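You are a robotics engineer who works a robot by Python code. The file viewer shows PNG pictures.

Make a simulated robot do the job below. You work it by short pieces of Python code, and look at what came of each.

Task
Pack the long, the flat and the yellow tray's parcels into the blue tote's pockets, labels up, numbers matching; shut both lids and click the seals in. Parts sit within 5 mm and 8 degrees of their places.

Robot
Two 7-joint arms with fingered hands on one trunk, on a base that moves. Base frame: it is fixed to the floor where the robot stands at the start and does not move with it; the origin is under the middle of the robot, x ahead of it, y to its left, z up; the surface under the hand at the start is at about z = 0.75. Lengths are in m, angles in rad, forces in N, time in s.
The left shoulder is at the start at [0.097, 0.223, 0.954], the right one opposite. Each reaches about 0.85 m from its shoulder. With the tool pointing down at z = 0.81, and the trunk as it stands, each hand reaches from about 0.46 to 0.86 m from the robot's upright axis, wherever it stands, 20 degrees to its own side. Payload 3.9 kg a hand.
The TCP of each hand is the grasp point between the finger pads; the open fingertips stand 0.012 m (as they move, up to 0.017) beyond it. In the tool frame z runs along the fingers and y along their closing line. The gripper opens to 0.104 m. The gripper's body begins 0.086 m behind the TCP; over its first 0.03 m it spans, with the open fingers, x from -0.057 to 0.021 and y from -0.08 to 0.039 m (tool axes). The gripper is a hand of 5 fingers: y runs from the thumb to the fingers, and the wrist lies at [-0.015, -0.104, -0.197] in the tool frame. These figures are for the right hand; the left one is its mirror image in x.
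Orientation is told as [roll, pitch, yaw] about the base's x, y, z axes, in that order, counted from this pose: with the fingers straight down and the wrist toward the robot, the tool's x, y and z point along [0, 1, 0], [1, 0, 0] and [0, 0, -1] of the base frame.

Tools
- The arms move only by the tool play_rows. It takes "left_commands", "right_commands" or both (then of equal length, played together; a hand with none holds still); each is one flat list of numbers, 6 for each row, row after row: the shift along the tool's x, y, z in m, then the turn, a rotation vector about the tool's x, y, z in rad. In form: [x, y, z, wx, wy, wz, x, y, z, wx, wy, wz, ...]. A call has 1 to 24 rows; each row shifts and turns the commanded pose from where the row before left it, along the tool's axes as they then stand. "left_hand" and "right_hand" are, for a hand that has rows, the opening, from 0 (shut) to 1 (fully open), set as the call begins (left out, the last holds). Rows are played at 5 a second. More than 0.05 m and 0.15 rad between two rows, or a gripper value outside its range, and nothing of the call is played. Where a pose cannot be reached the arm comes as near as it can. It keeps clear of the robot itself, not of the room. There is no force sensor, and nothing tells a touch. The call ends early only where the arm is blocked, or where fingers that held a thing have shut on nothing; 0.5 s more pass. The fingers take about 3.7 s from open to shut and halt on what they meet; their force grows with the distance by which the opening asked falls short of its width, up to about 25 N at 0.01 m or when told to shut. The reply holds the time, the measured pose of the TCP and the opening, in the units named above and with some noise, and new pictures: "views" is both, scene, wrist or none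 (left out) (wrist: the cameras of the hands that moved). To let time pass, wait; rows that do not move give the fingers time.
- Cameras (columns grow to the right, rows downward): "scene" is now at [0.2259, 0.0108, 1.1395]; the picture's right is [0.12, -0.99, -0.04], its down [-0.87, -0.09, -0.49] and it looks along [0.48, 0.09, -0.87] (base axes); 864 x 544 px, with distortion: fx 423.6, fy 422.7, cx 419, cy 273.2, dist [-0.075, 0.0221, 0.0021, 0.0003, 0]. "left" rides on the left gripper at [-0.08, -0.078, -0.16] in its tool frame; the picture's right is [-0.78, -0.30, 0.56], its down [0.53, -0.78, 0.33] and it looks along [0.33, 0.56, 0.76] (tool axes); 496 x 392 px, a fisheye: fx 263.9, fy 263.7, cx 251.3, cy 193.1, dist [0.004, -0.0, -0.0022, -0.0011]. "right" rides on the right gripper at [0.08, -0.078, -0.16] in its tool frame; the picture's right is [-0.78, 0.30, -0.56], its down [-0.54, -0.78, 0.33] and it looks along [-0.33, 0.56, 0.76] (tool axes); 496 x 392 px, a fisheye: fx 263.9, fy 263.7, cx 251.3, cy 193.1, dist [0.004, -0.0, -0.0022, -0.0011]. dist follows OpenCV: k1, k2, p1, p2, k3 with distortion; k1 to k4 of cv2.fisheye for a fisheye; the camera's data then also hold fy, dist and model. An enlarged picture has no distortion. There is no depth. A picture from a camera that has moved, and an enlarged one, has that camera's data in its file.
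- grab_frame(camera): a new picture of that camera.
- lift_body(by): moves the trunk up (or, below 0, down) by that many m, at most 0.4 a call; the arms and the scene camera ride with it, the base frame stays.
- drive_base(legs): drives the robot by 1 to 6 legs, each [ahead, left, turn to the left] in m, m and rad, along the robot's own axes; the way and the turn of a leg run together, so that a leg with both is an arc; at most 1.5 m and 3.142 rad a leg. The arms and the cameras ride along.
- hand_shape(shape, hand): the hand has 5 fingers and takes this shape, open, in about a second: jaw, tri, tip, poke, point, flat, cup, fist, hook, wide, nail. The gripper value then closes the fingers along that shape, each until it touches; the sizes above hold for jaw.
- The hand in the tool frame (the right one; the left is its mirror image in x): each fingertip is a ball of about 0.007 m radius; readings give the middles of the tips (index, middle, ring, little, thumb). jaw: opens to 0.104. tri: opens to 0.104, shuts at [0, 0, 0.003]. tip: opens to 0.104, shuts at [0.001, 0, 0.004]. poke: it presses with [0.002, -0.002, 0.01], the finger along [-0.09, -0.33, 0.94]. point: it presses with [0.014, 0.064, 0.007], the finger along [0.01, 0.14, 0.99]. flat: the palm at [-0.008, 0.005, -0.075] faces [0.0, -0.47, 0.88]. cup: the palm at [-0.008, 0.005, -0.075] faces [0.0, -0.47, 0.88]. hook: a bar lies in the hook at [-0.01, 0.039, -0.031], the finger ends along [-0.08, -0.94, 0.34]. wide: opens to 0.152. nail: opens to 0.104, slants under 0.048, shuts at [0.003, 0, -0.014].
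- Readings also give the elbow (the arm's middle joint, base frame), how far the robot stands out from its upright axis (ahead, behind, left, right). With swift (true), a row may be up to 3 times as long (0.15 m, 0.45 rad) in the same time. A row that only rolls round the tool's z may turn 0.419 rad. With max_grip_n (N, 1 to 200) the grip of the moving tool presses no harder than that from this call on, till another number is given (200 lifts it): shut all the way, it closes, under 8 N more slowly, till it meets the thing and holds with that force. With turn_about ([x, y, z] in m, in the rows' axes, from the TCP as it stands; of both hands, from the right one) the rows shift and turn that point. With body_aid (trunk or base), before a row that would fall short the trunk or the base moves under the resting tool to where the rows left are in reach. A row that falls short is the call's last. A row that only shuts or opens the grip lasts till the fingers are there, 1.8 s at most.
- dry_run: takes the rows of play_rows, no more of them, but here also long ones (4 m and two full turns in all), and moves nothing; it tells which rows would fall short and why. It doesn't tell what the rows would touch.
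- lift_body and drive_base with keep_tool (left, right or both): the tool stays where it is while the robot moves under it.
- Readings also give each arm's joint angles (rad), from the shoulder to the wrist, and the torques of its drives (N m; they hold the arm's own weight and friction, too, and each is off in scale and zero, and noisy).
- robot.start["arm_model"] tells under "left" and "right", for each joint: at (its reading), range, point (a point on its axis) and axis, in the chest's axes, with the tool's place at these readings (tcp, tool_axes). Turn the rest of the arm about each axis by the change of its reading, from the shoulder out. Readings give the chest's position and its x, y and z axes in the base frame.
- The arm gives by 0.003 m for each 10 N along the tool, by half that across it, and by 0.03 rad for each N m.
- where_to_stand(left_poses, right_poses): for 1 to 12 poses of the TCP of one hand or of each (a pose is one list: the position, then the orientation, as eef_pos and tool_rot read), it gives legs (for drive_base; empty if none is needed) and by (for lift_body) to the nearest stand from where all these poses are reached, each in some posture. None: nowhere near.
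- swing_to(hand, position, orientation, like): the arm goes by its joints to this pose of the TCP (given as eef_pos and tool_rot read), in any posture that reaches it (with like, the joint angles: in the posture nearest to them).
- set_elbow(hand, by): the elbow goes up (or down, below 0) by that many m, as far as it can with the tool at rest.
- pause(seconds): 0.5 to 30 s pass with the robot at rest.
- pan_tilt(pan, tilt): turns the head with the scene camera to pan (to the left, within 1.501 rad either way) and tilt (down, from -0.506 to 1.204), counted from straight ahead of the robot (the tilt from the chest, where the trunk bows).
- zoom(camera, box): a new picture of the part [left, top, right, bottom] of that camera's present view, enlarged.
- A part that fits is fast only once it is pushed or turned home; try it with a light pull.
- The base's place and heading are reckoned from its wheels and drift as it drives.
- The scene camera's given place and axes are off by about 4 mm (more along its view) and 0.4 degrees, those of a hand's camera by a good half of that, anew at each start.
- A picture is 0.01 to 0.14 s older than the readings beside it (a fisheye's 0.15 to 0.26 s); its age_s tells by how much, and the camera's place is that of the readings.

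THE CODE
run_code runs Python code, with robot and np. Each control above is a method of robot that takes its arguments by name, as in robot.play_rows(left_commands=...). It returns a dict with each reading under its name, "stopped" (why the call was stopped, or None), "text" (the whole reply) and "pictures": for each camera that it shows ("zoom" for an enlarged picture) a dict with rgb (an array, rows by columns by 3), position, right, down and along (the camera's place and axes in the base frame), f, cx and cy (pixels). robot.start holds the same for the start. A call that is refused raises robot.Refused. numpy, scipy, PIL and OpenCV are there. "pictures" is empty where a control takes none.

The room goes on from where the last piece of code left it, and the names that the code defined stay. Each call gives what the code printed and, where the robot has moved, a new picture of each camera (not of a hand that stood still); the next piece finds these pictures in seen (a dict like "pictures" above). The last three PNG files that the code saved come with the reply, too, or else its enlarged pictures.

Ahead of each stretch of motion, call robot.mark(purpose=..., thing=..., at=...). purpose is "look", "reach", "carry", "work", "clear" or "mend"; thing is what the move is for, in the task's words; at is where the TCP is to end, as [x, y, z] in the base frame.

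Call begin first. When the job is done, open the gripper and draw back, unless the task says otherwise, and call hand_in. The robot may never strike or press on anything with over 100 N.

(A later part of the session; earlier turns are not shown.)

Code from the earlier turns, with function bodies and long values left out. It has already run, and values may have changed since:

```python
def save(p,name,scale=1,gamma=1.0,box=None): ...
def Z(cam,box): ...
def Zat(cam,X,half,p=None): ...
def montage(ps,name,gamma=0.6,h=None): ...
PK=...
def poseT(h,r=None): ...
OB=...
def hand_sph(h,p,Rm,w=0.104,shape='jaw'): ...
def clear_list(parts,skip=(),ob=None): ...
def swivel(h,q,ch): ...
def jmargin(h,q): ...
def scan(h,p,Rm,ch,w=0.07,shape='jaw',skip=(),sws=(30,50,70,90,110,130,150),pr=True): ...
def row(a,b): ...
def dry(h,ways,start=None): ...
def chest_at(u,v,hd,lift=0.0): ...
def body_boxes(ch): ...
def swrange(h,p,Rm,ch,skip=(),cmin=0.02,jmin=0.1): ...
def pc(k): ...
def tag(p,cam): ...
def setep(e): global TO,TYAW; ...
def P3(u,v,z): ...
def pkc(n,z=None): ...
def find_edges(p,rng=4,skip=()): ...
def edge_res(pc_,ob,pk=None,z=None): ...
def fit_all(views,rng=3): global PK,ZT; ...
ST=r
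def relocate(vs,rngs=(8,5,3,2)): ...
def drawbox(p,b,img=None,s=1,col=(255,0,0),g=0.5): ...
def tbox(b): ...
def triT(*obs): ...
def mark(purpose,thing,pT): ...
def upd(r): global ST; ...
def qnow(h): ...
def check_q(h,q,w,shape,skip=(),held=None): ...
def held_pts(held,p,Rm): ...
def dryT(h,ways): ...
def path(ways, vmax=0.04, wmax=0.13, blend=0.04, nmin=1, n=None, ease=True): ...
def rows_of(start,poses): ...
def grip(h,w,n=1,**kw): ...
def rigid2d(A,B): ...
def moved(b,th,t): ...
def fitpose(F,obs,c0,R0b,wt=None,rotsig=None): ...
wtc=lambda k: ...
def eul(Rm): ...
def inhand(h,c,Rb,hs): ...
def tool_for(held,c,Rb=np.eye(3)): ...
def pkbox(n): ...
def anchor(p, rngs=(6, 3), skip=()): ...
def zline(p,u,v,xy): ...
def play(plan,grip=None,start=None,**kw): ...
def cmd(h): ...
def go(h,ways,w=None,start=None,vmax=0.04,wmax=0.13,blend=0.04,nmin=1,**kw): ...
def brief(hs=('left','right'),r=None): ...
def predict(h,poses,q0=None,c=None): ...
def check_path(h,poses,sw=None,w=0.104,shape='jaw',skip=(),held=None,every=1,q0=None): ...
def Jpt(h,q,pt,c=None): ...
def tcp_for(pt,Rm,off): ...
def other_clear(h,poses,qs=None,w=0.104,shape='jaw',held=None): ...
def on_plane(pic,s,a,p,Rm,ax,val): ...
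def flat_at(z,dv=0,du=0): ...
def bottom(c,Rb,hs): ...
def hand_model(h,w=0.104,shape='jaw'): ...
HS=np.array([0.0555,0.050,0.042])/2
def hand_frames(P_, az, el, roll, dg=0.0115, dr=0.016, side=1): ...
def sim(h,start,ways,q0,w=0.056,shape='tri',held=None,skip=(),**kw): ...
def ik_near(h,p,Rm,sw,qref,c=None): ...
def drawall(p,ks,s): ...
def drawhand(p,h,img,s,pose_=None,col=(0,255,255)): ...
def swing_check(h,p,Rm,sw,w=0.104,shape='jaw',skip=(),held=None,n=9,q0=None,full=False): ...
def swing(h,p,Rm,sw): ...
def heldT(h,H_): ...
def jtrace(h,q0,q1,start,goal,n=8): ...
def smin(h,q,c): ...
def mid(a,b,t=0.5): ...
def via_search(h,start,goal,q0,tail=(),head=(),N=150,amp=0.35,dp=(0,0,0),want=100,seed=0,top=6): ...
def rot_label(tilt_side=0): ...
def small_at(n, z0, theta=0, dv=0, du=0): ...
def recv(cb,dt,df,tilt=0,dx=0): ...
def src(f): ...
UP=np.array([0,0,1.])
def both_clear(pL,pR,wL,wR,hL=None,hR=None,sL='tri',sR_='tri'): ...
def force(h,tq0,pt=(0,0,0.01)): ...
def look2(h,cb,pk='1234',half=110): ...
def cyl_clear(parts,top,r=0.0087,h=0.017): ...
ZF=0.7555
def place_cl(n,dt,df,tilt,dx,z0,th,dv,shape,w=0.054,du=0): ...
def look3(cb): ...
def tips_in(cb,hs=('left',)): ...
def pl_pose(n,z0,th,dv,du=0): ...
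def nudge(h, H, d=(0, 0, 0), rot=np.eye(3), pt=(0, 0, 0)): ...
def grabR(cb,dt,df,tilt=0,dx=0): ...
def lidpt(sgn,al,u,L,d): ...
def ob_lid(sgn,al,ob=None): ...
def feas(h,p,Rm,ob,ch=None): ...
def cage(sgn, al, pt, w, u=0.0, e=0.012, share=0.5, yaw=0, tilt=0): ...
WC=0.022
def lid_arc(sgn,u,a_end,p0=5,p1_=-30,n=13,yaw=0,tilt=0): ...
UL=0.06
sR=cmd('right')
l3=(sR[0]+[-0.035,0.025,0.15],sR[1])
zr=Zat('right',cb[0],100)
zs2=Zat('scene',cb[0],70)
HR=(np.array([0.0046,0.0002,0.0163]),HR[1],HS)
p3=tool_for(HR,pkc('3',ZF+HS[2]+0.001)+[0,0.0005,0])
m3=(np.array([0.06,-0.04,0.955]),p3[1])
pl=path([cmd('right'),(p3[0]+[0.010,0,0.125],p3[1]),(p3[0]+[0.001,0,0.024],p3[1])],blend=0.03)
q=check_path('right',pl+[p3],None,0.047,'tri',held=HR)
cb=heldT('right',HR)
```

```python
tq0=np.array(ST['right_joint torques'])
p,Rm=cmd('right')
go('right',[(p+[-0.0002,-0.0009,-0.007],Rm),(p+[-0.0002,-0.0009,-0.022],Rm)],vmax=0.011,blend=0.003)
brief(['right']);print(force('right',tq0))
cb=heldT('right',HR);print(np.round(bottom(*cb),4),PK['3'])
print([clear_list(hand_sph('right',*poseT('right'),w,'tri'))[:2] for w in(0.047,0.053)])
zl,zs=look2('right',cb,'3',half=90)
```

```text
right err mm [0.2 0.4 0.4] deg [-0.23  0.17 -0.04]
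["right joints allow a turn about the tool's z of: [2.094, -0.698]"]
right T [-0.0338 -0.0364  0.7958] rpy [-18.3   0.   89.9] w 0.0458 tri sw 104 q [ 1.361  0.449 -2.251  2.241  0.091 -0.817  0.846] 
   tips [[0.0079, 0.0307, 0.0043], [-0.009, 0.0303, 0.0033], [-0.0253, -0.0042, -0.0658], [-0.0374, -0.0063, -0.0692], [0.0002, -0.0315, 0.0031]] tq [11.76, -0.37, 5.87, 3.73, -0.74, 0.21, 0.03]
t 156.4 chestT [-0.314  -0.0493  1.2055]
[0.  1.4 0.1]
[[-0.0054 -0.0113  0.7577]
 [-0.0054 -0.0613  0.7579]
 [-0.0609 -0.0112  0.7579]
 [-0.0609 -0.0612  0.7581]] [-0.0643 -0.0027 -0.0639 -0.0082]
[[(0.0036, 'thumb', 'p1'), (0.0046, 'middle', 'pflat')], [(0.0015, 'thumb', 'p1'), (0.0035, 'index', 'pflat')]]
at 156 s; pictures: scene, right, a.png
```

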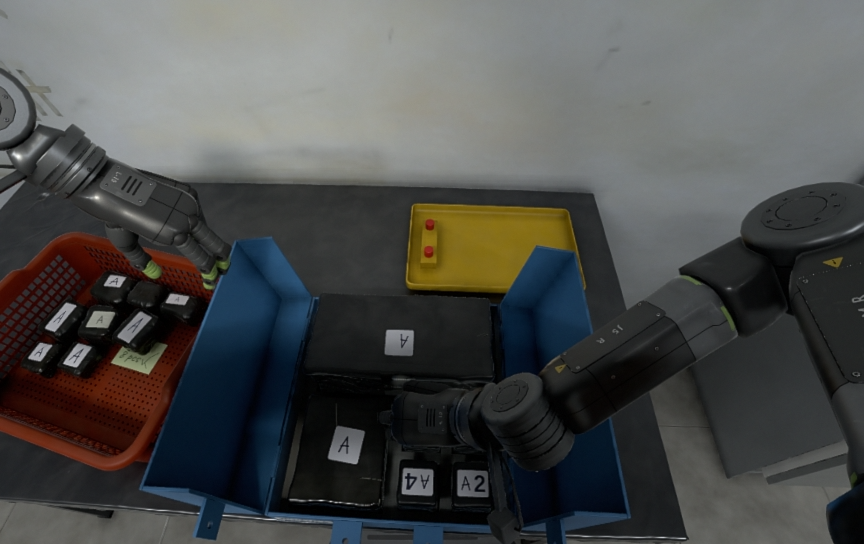

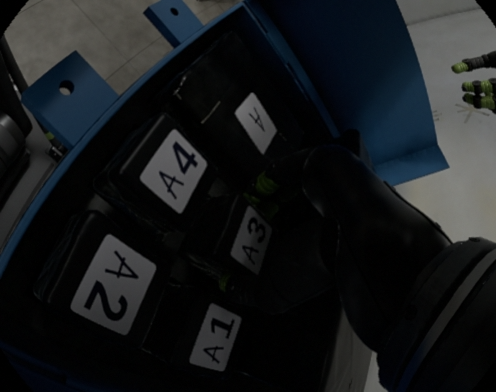

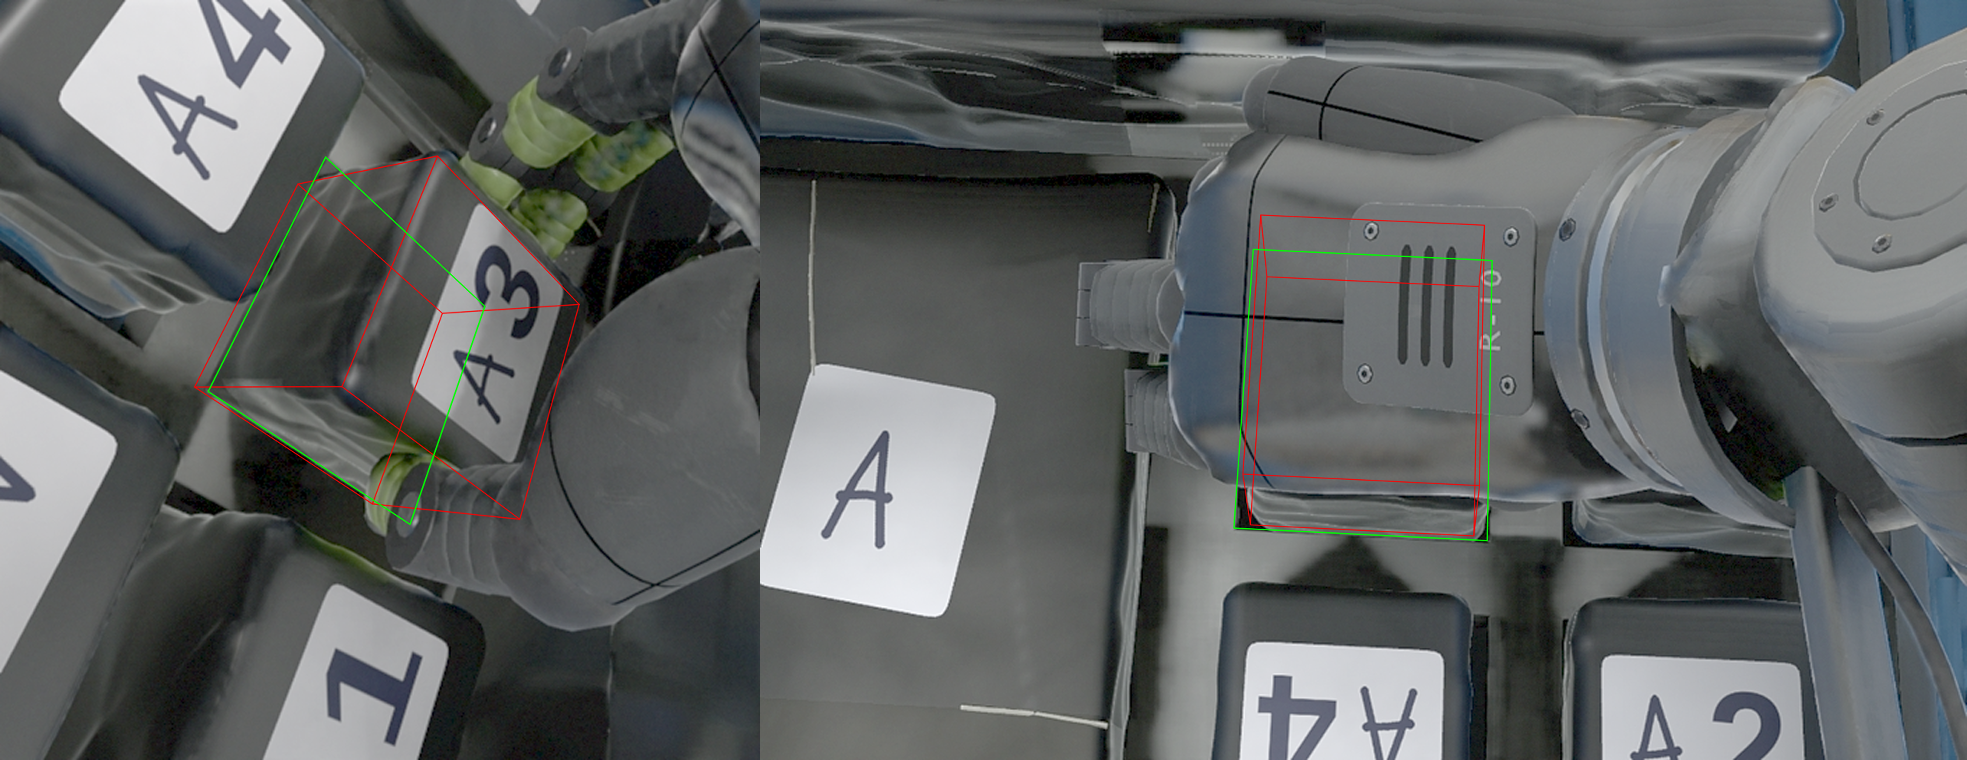

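```python
dirR=lidpt(-1,100,0,1,0)-lidpt(-1,100,0,0,0)
arcR=lid_arc(-1,0.06,11,p0=-5);preR=(arcR[0][0]+dirR*0.06,arcR[0][1])
mark('clear','parcel 3',preR[0])
grip('right',0.054);brief(['right'])
OB['p3']=(pkc('3',ZF+HS[2]),np.eye(3),HS)
zl,zs=look2('right',OB['p3'],'3',half=90)
sR=cmd('right')
u1=(sR[0]+[0.001,0,0.035],sR[1]);u2=(sR[0]+[0.02,-0.01,0.135],mid(sR,preR)[1]);ov=(preR[0]+[-0.015,0.07,0.01],preR[1])
pl=path([sR,u1,u2,ov,preR],blend=0.03);q=check_path('right',pl,None,0.054,'tri',skip=('p3',));print(np.round(predict('right',pl),2))
sim('right',preR,arcR,q,WC,skip=[k for k in OB if 'lid' in k])
print(dryT('right',pl+arcR[::3]).split('\n')[0])
```

```text
right T [-0.0333 -0.0362  0.7956] rpy [-18.3  -0.1  89.9] w 0.0539 tri sw 104 q [ 1.363  0.45  -2.253  2.239  0.091 -0.815  0.846] 
   tips [[0.0073, 0.0336, 0.0038], [-0.0089, 0.0345, 0.0044], [-0.025, -0.0065, -0.055], [-0.0365, -0.0082, -0.0621], [0.0002, -0.0351, 0.0034]] tq [11.03, 0.45, 5.07, 3.34, -0.64, 0.34, -0.03]
t 158.5 chestT [-0.3139 -0.0491  1.2054]
0 [-0.033 -0.037  0.811] sw 105 j0.24 (0.0087, 'thumb', 'p1') (0.0311, 'fore', 'Rlid_top')  body 0.046
1 [-0.03  -0.038  0.846] sw 108 j0.18 (0.0304, 'middle', 'plong') (0.064, 'fore', 'Rlid_top')  body 0.026
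2 [-0.023 -0.042  0.885] sw 113 j0.15 (0.0323, 'middle', 'plong') (0.102, 'fore', 'Rlid_top')  body 0.038
3 [-0.014 -0.049  0.922] sw 120 j0.15 (0.058, 'middle', 'plong') (0.1352, 'fore', 'Rlid_top')  body 0.054
4 [-0.001 -0.074  0.949] sw 130 j0.16 (0.0802, 'middle', 'plong') (0.1524, 'fore', 'Rlid_top')  body 0.072
5 [ 0.013 -0.105  0.969] sw 137 j0.01 (0.0843, 'thumb', 'Rlid_top') (0.1662, 'fore', 'Rlid_top')  body 0.091
6 [ 0.027 -0.136  0.99 ] sw 124 j0.15 (0.066, 'thumb', 'Rlid_top') (0.1843, 'fore', 'Rlid_top')  body 0.111
7 [ 0.04  -0.167  1.008] sw 117 j0.21 (0.0557, 'thumb', 'Rlid_top') (0.2042, 'fore', 'Rlid_top')  body 0.136
8 [ 0.051 -0.204  1.012] sw 113 j0.21 (0.0502, 'thumb', 'Rlid_top') (0.2071, 'upper', 'Rlid_near')  body 0.161
9 [ 0.058 -0.235  1.008] sw 110 j0.19 (0.0506, 'index', 'Rlid_top') (0.2071, 'upper', 'Rlid_near')  body 0.181
10 [ 0.06  -0.246  1.006] sw 110 j0.19 (0.0431, 'index', 'Rlid_top') (0.2071, 'upper', 'Rlid_near')  body 0.190
[[ 1.41  0.46 -2.24  2.27  0.13 -0.81  0.84]
 [ 1.53  0.46 -2.23  2.34  0.27 -0.79  0.84]
 [ 1.71  0.47 -2.22  2.37  0.49 -0.69  0.82]
 [ 1.92  0.47 -2.25  2.37  0.75 -0.54  0.76]
 [ 2.15  0.48 -2.4   2.36  0.99 -0.32  0.61]
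 [ 2.33  0.49 -2.55  2.33  1.66 -0.17 -0.04]
 [ 2.27  0.73 -2.42  2.28  1.99 -0.45 -0.44]
 [ 2.27  0.87 -2.35  2.21  2.13 -0.64 -0.62]
 [ 2.28  0.98 -2.36  2.16  2.18 -0.77 -0.76]
 [ 2.28  1.07 -2.37  2.12  2.19 -0.84 -0.85]
 [ 2.28  1.1  -2.38  2.11  2.19 -0.87 -0.89]]
   right n9 sw 110->141 jmin 0.15 dq 0.19 arm 0.161 body 0.153 err 0.000 (0.0166, 'middle', 'plong') [ 2.04 -0.01 -2.38  1.79  2.03 -0.62 -0.13]
every row is in reach
at 158 s; pictures: scene, right, a.png
```

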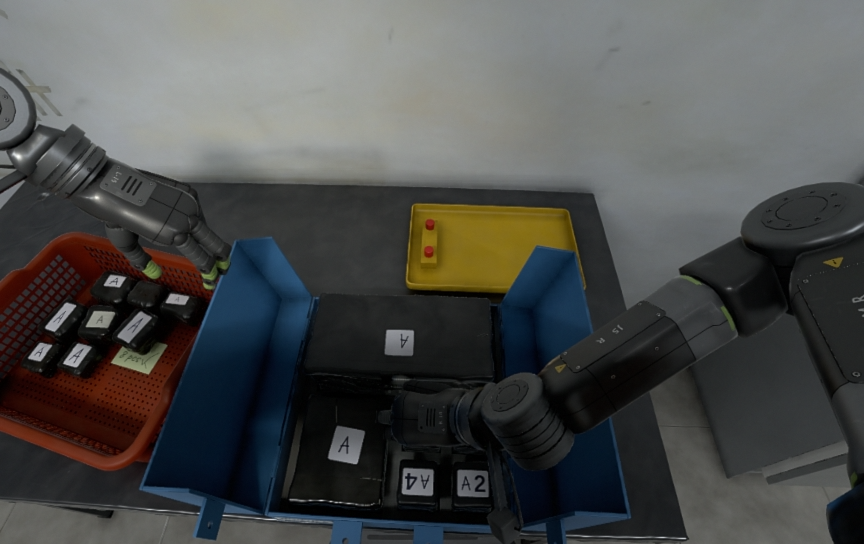

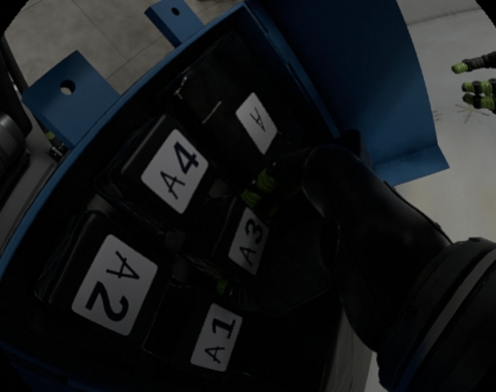

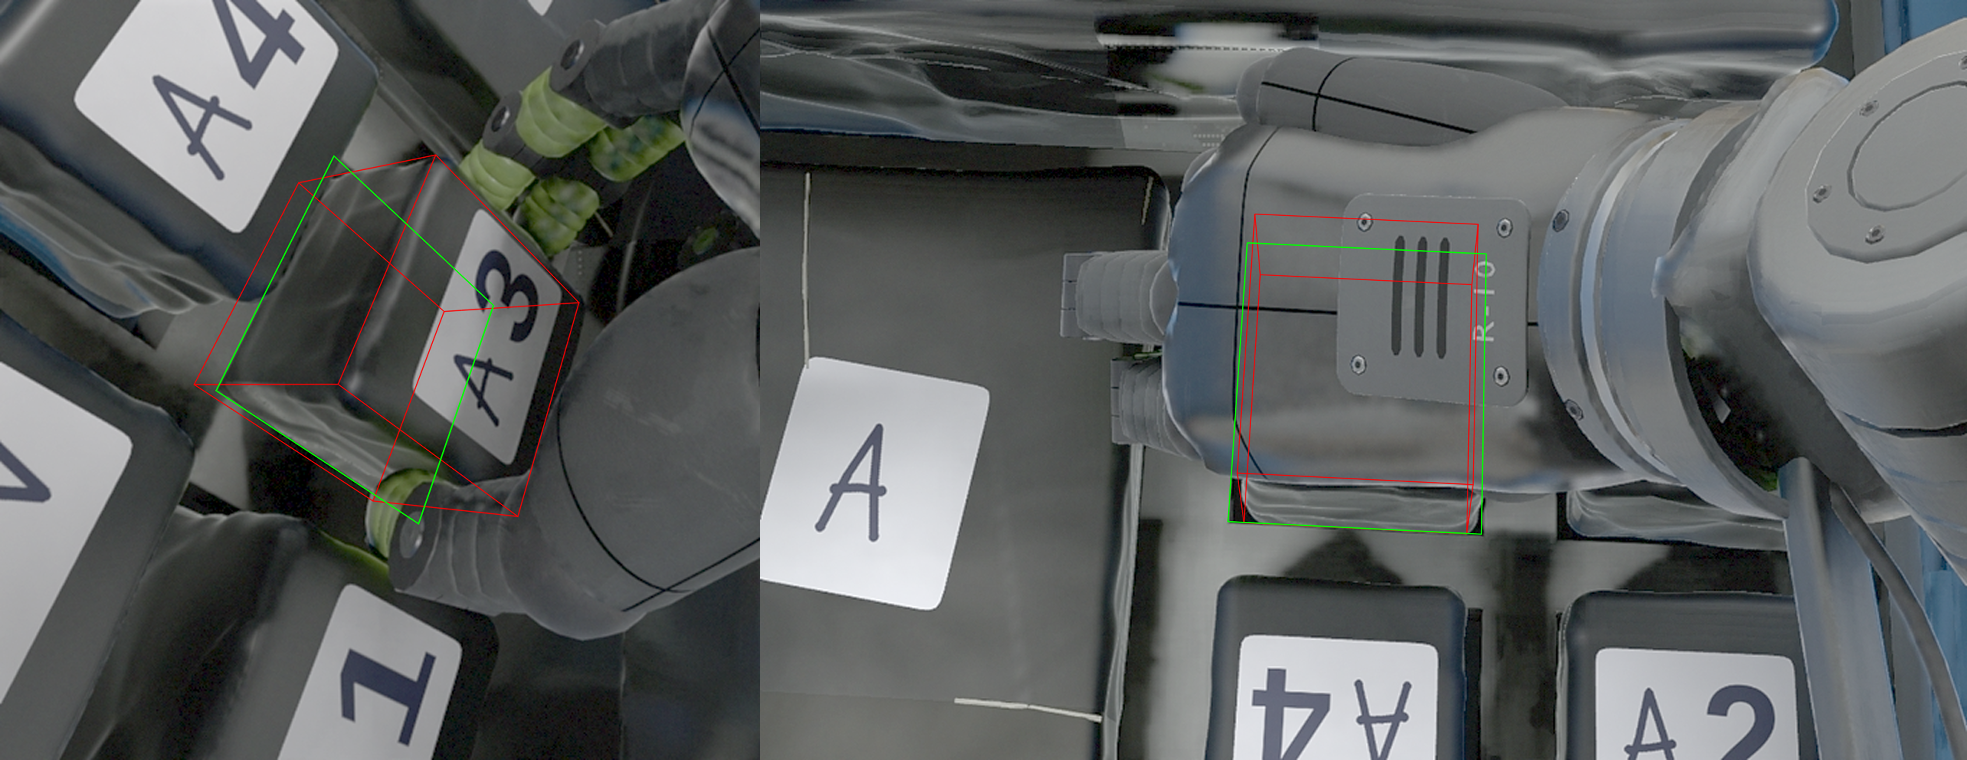

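```python
preR=(arcR[0][0]+dirR*0.07,arcR[0][1])
u2=(sR[0]+[0.035,-0.02,0.165],mid(sR,preR)[1])
go('right',[u1,u2],vmax=0.035,blend=0.02)
zrA=Z('right',(0,0,392,392))
q=swing_check('right',*preR,85,0.054,'tri')
try:
    swing('right',*preR,85)
except robot.Refused as e: print('REFUSED',e)
brief(['right'])
zA=Z('scene',(190,275,610,540));img=drawall(zA,['p4','p2','p1','p3','pflat','plong'],2)
for n in PK:img=drawbox(zA,pkbox(n),img,s=2,col=(0,255,0))
save(img,'a.png');save(zA,'b.png',2,0.5)
img=drawall(zrA,['p4','p2','p1','p3','pflat','plong'],2);save(img,'c.png')
```

```text
right err mm [-1.4  1.8  1.4] deg [-0.19 -0.28 -0.07]
["right joints allow a turn about the tool's z of: [0.524, -0.175]"]
right goal q [ 1.46  1.21 -1.36  2.11  1.92 -1.23 -0.68] margin 0.41 (0.0446, 'thumb', 'Rlid_top') at 16 body 0.067 other 0.174
right swing err mm [-0.   0.1 -0.2] dq [-0.05  0.    0.06  0.01 -0.01 -0.02  0.01]
right T [ 0.06   -0.2479  1.0161] rpy [ 0.   4.9 90. ] w 0.054 tri sw 84 q [ 1.408  1.213 -1.297  2.115  1.908 -1.241 -0.67 ] 
   tips [[0.0073, 0.0336, 0.0038], [-0.0089, 0.0345, 0.0044], [-0.025, -0.0065, -0.055], [-0.0365, -0.0082, -0.0621], [0.0002, -0.0351, 0.0034]] tq [10.41, 1.02, 6.92, -0.08, 0.31, 0.49, 0.07]
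t 162.7 chestT [-0.3128 -0.0511  1.2052]
at 163 s; pictures: scene, right, a.png, b.png, c.png
```

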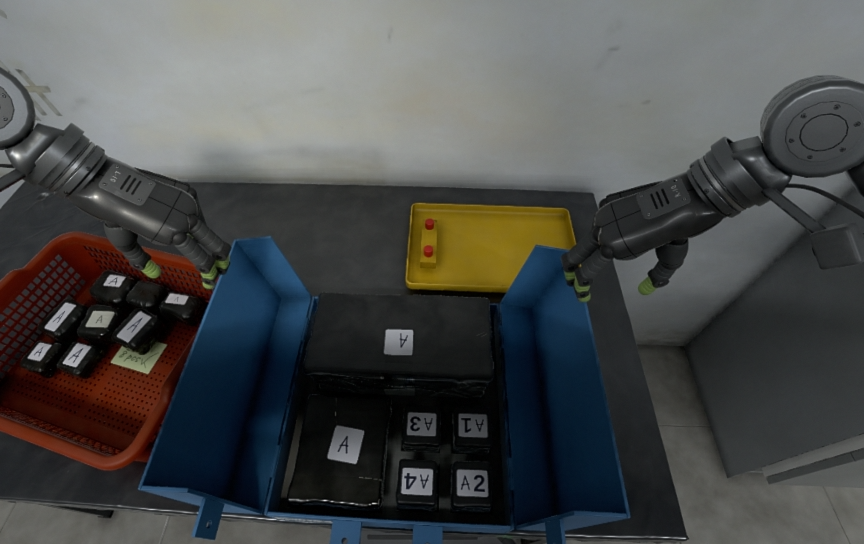

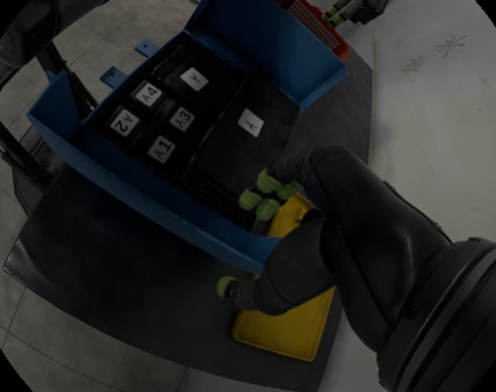

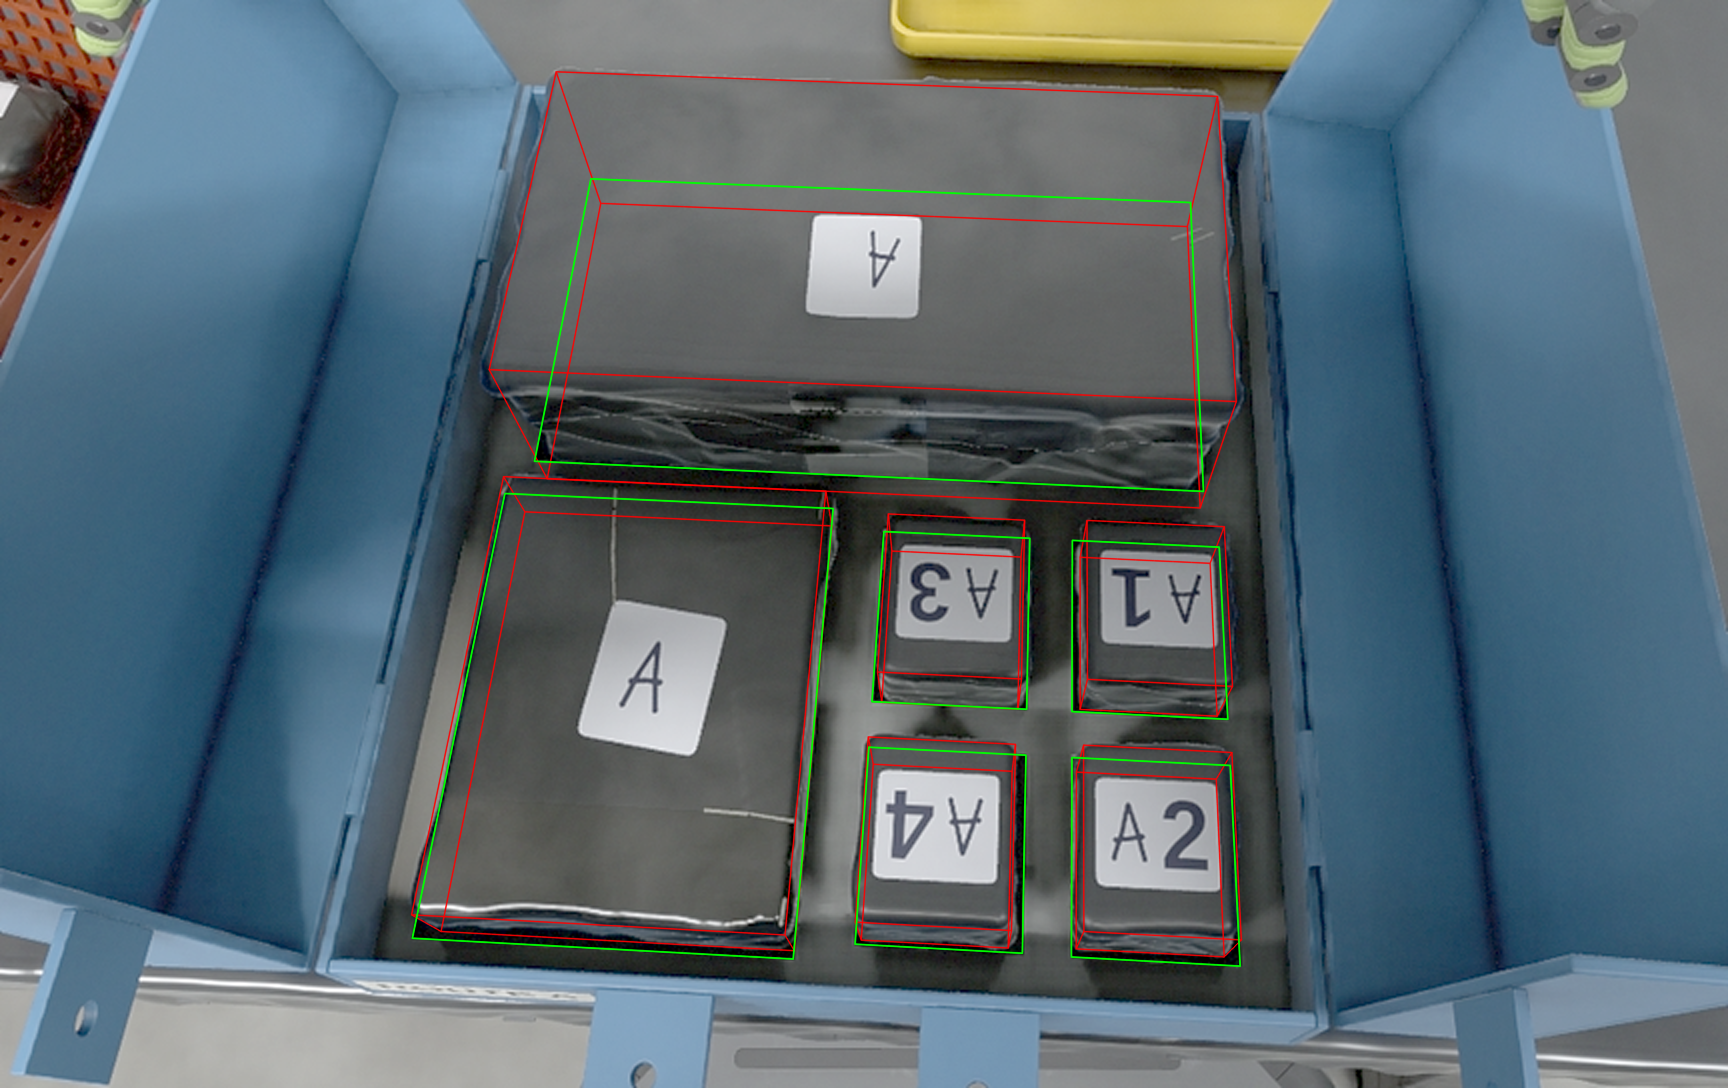

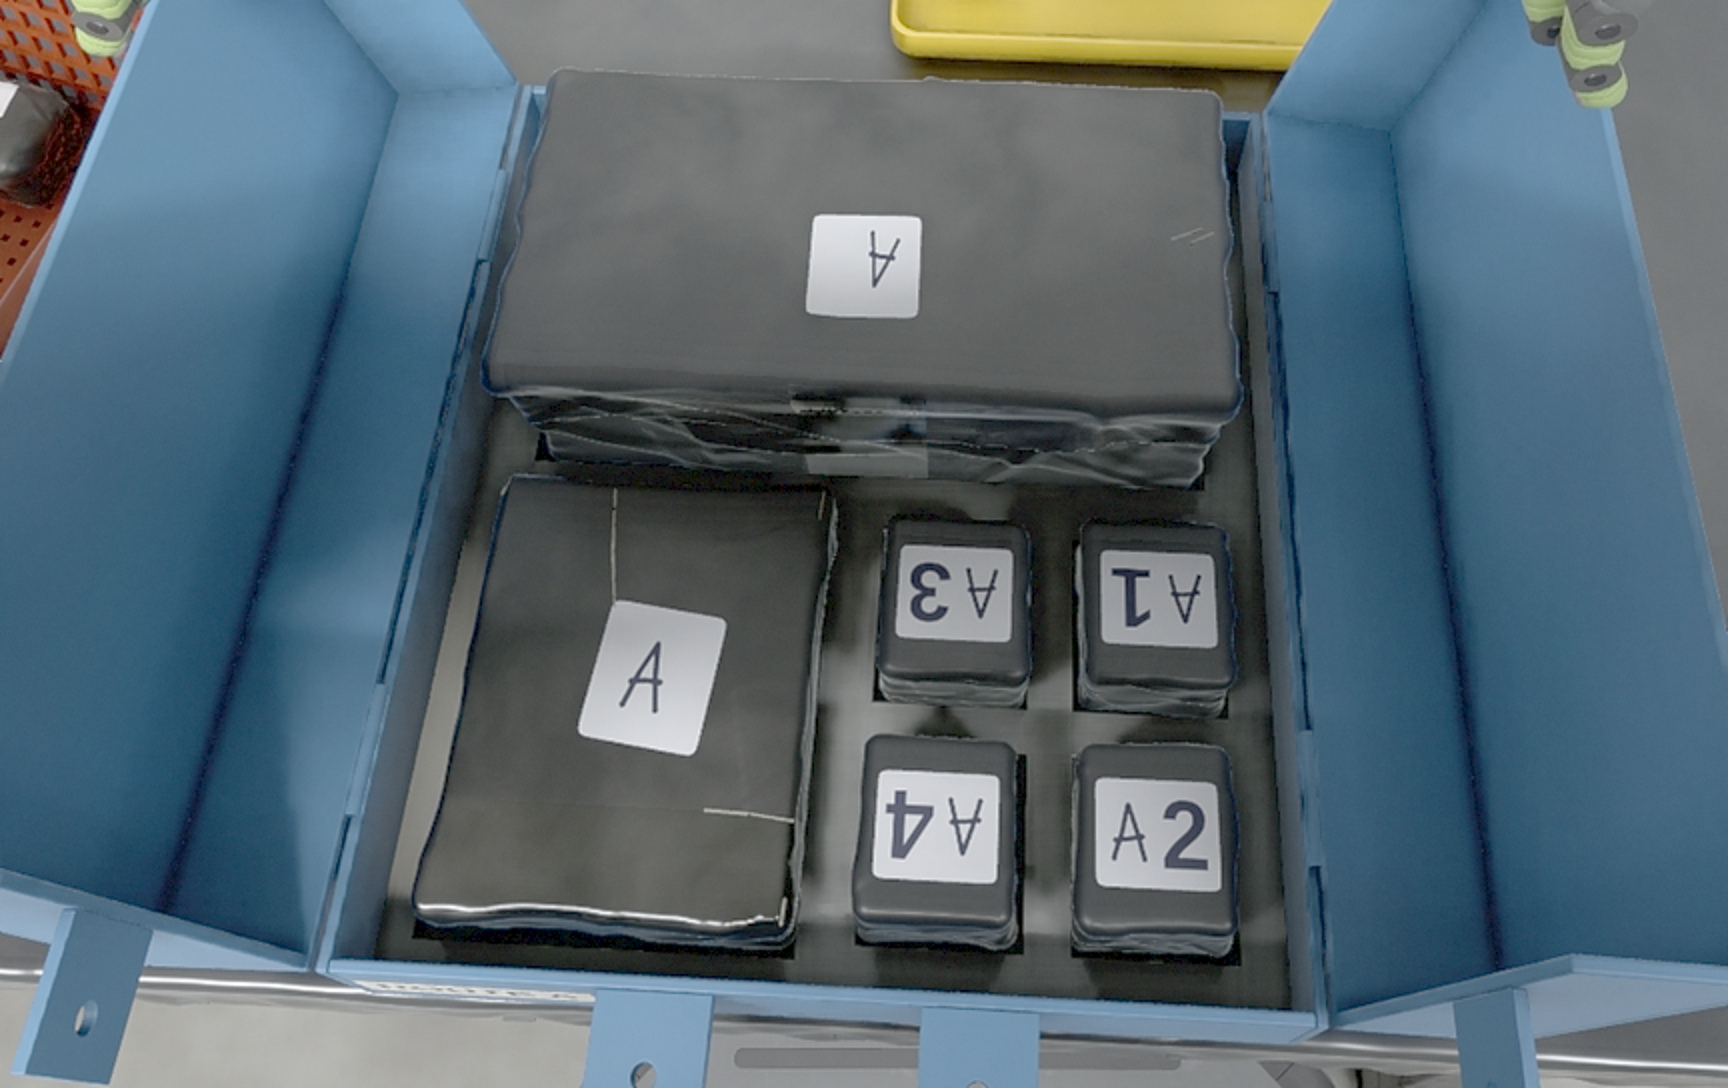

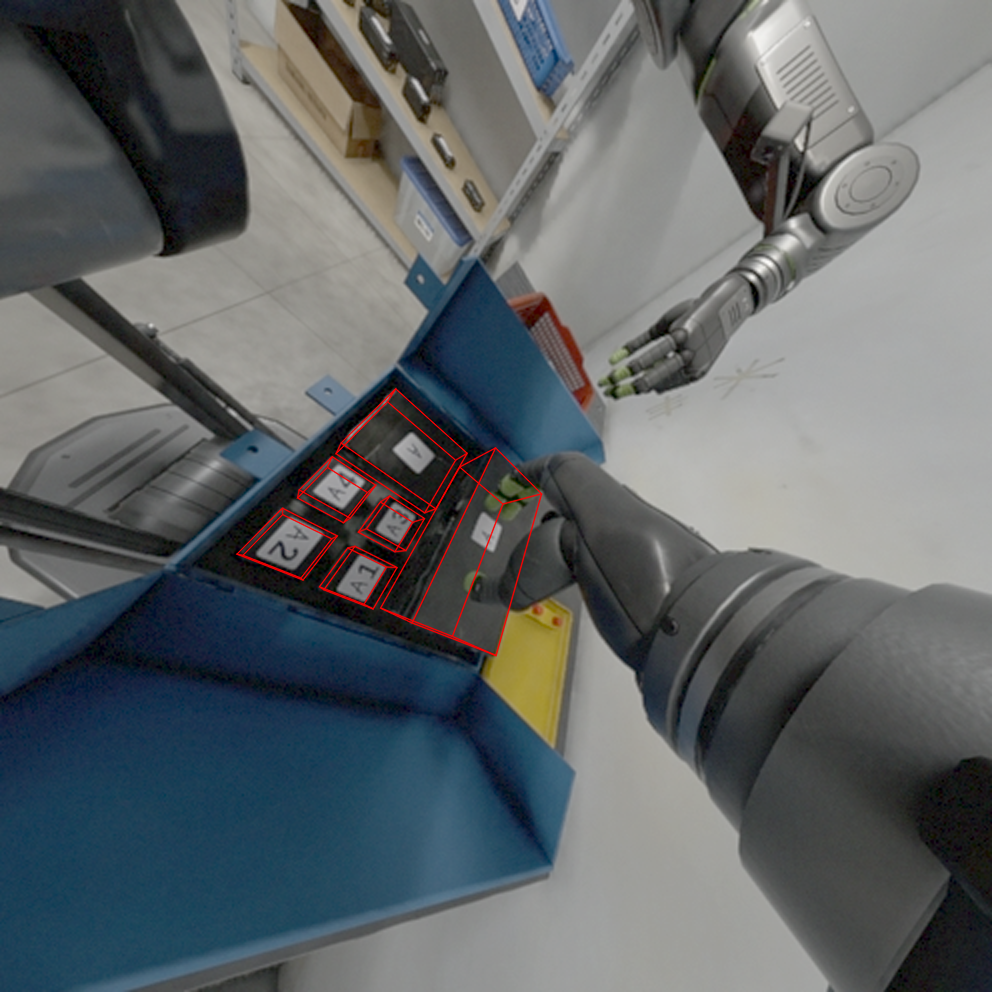

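```python
X=np.array([0.0,0,0.81])
zl=Zat('left',X,115);zr=Zat('right',X,115)
ks=['p4','p2','p1','p3','pflat','plong','Llid_top','Rlid_top']
save(np.hstack([drawall(zl,ks,2),drawall(zr,ks,2)]),'a.png')
montage([zl,zr],'b.png',gamma=0.45,h=992)
```

```text
at 163 s; pictures: a.png, b.png
```

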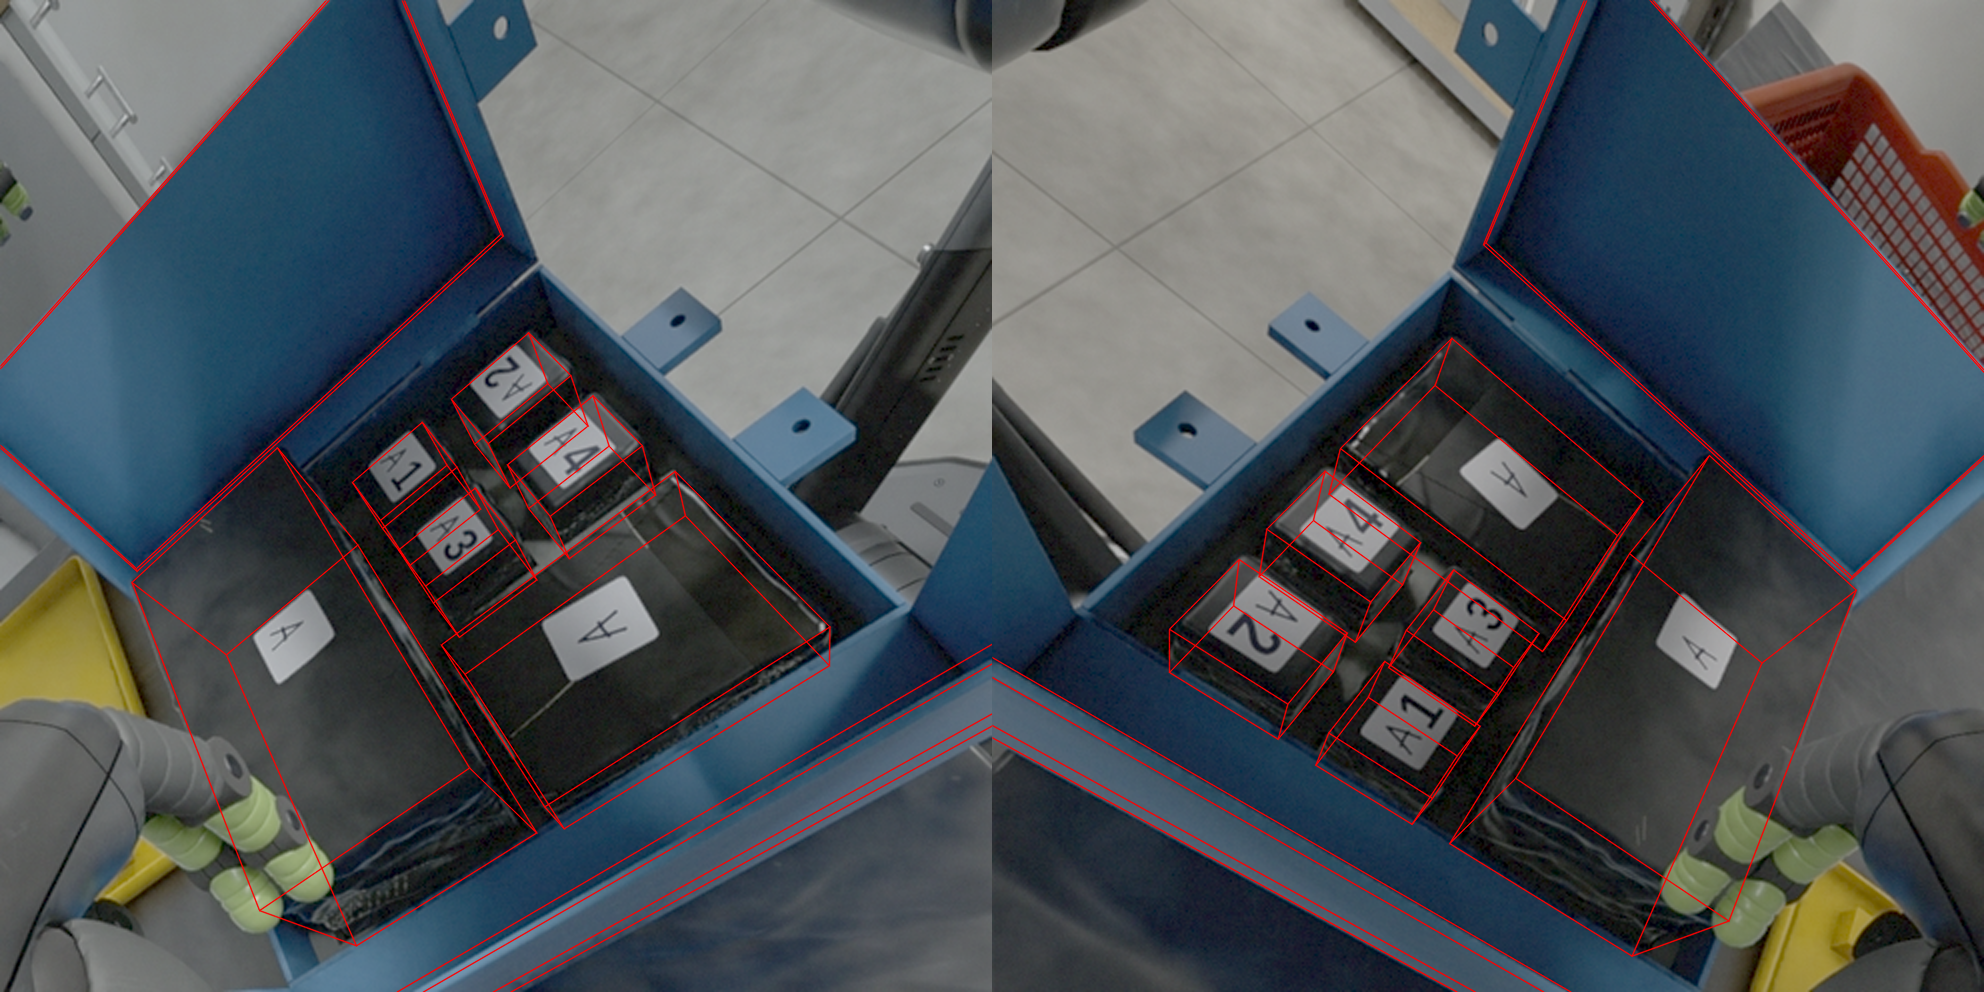

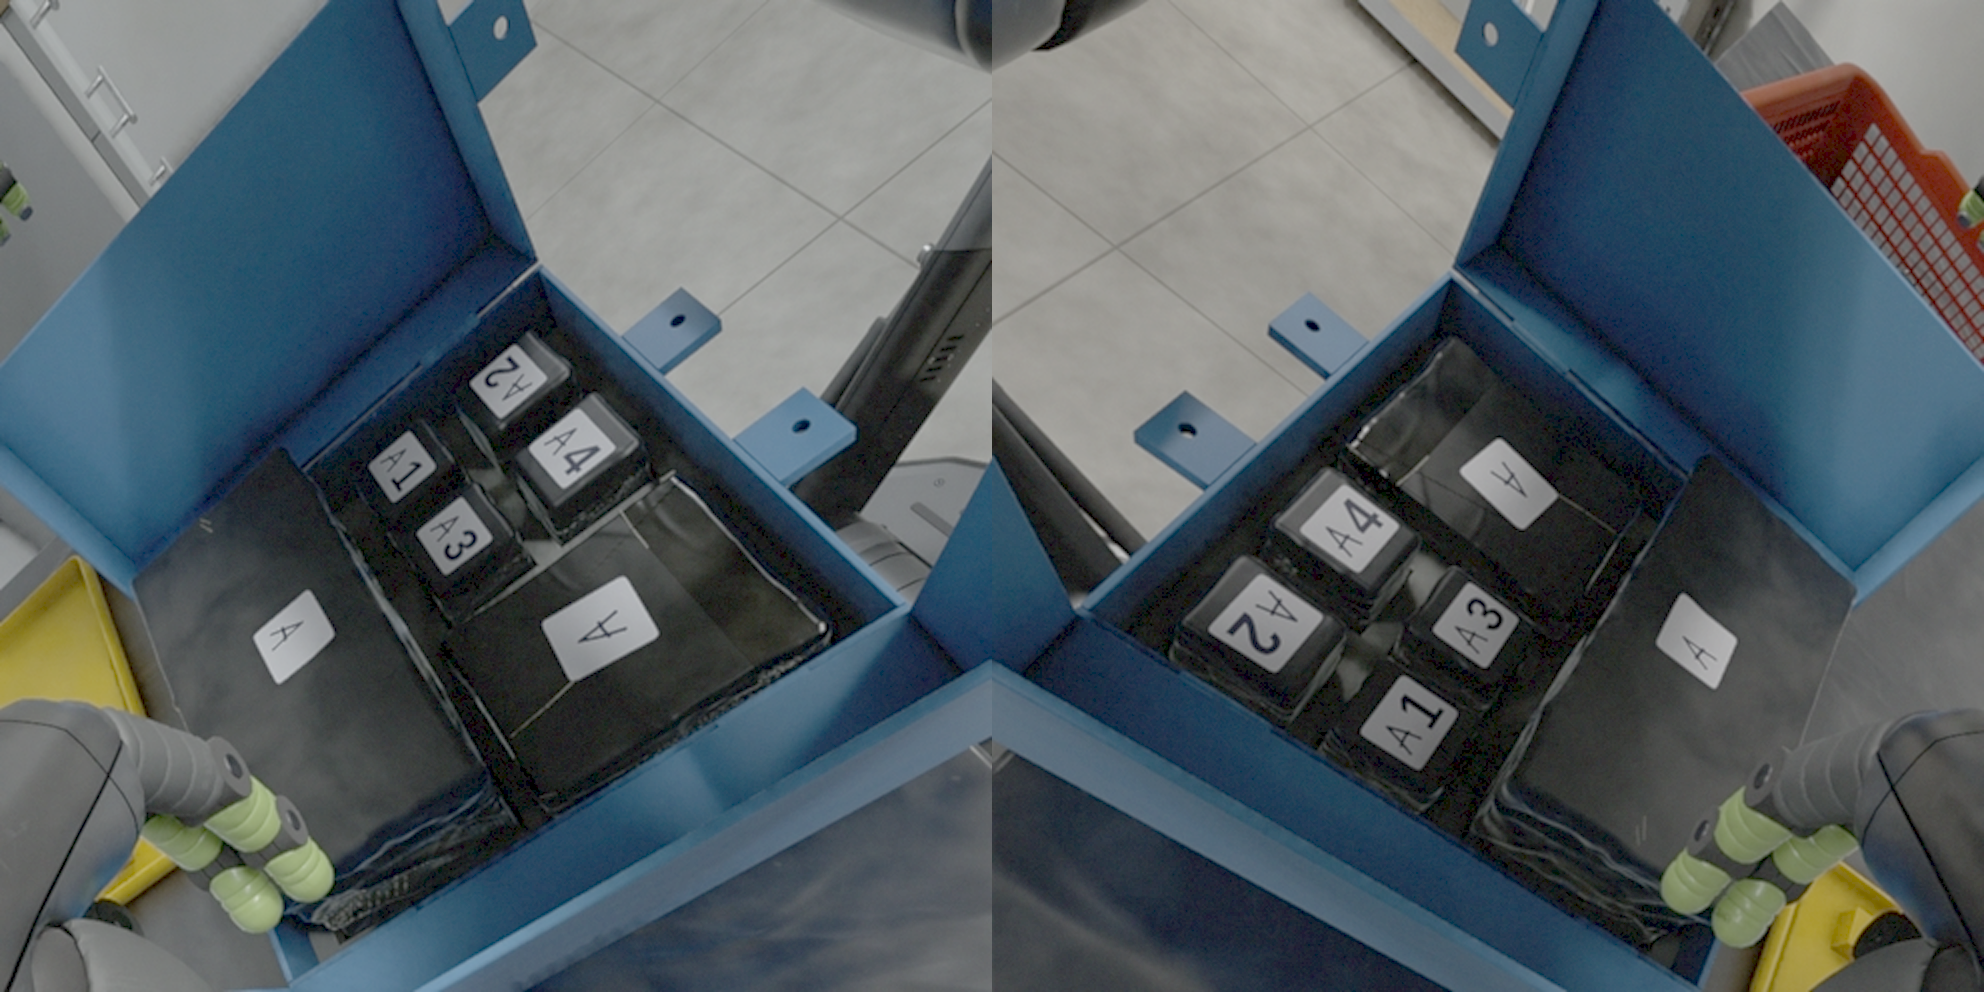

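```python
def t3(a,b,c=None):
    ob=[(zl,2,*a),(zr,2,b[0]-992,b[1])]+([(zA,2,*c)] if c else []);X,e=triT(*ob);return np.round(X,4),np.round(np.array(e)*1000,1)
print('long');[print(t3(*x)) for x in [((311,589),(1656,641),(919,318)),((252,639),(1716,690),(922,216)),((336,633),(1682,592),(806,316)),((277,685),(1738,642),(812,214))]]
print('flat');[print(t3(*x)) for x in [((627,575),(1458,471),(695,757)),((660,634),(1500,437),(577,735)),((575,682),(1559,497),(614,598)),((541,621),(1520,531),(728,619))]]
print('label centres 1,2,3,4');[print(t3(*x)) for x in [((402,467),(1408,724),(1159,598)),((508,382),(1263,627),(1157,834)),((451,537),(1475,625),(954,593)),((570,453),(1349,527),(936,826))]]
print('holes L,R');[print(t3(*x)) for x in [((801,426),(1312,325),(643,1075)),((678,321),(1187,430))]]
print('tab corners');[print(t3(*x)) for x in [((856,429),(1309,292)),((804,387),(1268,328)),((722,324),(1185,391)),((681,288),(1134,433))]]
print('lid holes');print(triT((zr,2,1491-992,33),(zA,2,86,1018)),lidpt(1,100,-0.1845,0.106,0.0))
ZTAB=(zl,zr,zA)
```

```text
long
(array([ 0.0423, -0.0196,  0.8609]), array([1.6, 1.3, 1.3]))
(array([ 0.0845, -0.019 ,  0.8596]), array([0.4, 0.7, 0.7]))
(array([0.0413, 0.0192, 0.8625]), array([0.9, 1.4, 0.5]))
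(array([0.0834, 0.0204, 0.8597]), array([0.9, 1.2, 0.7]))
flat
(array([-0.0919,  0.0498,  0.7949]), array([1.4, 0.6, 1.3]))
(array([-0.0864,  0.0907,  0.7963]), array([0.8, 0.8, 1. ]))
(array([-0.0408,  0.0854,  0.7949]), array([2. , 1.1, 1. ]))
(array([-0.0461,  0.0431,  0.7958]), array([0.8, 0.3, 0.6]))
label centres 1,2,3,4
(array([-0.0339, -0.109 ,  0.8025]), array([1. , 0.3, 0.8]))
(array([-0.1095, -0.107 ,  0.8011]), array([0.9, 0.7, 1.1]))
(array([-0.0349, -0.0368,  0.8033]), array([0.5, 0.4, 0.2]))
(array([-0.1101, -0.0333,  0.8019]), array([0.9, 1.1, 0.9]))
holes L,R
(array([-0.1837,  0.0503,  0.8125]), array([0.9, 0.3, 1.1]))
(array([-0.1845, -0.0491,  0.8115]), array([0.4, 0.4]))
tab corners
(array([-0.1971,  0.069 ,  0.8113]), array([0.3, 0.3]))
(array([-0.1971,  0.0325,  0.8101]), array([0.8, 0.8]))
(array([-0.1972, -0.0305,  0.8096]), array([0.1, 0.1]))
(array([-0.1969, -0.0668,  0.8107]), array([0.5, 0.5]))
lid holes
(array([-0.1827,  0.1733,  0.9188]), [0.0006146556674572916, 0.000614655667457348]) [-0.1845  0.1734  0.9164]
at 163 s; pictures: none, as the robot has not moved
```

```python
b=OB['plong'];OB['plong']=(b[0]+UP*0.0035,b[1],b[2])
arcL=lid_arc(1,UL,8.5,p0=-5,n=19)
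pl=path(arcL,vmax=0.02,wmax=0.08,blend=0.0)
print(len(pl),dryT('left',[arcL[0]]+pl).split('\n')[0],min(other_clear('left',pl,None,WC,'tri')),clear_list(hand_sph('left',*pl[-1],WC,'tri'))[:3])
mark('reach','left lid',arcL[0][0])
go('left',[arcL[0]],w=WC,vmax=0.017)
brief(['left'])
X=poseT('left')[0];zl=Zat('left',X,100);zs=Zat('scene',X,90)
montage([drawall(zl,['Llid_top'],2),drawall(zs,['Llid_top'],2)],'a.png',gamma=1,h=600)
```

```text
14 every row is in reach 0.159 [(0.0068, 'middle', 'plong'), (0.0905, 'index', 'pflat'), (0.0931, 'index', 'p3')]
left err mm [ 1.  -0.9  0.6] deg [0.1  0.06 0.12]
["left joints allow a turn about the tool's z of: [2.618, -3.142]"]
left T [0.061 0.233 0.948] rpy [ -0.1   5.1 -89.9] w 0.0205 tri sw 88 q [ 1.258  1.243 -1.337  1.932  1.913 -1.216 -1.028] 
   tips [[-0.0083, 0.0174, 0.004], [0.0082, 0.018, 0.0041], [0.0254, -0.0066, -0.0545], [0.0362, -0.0082, -0.0622], [0.0003, -0.0187, 0.0027]] tq [9.42, 2.51, 8.35, 0.38, 0.56, 0.45, 0.02]
t 164.9 chestT [-0.3128 -0.0512  1.2052]
at 165 s; pictures: scene, left, a.png
```

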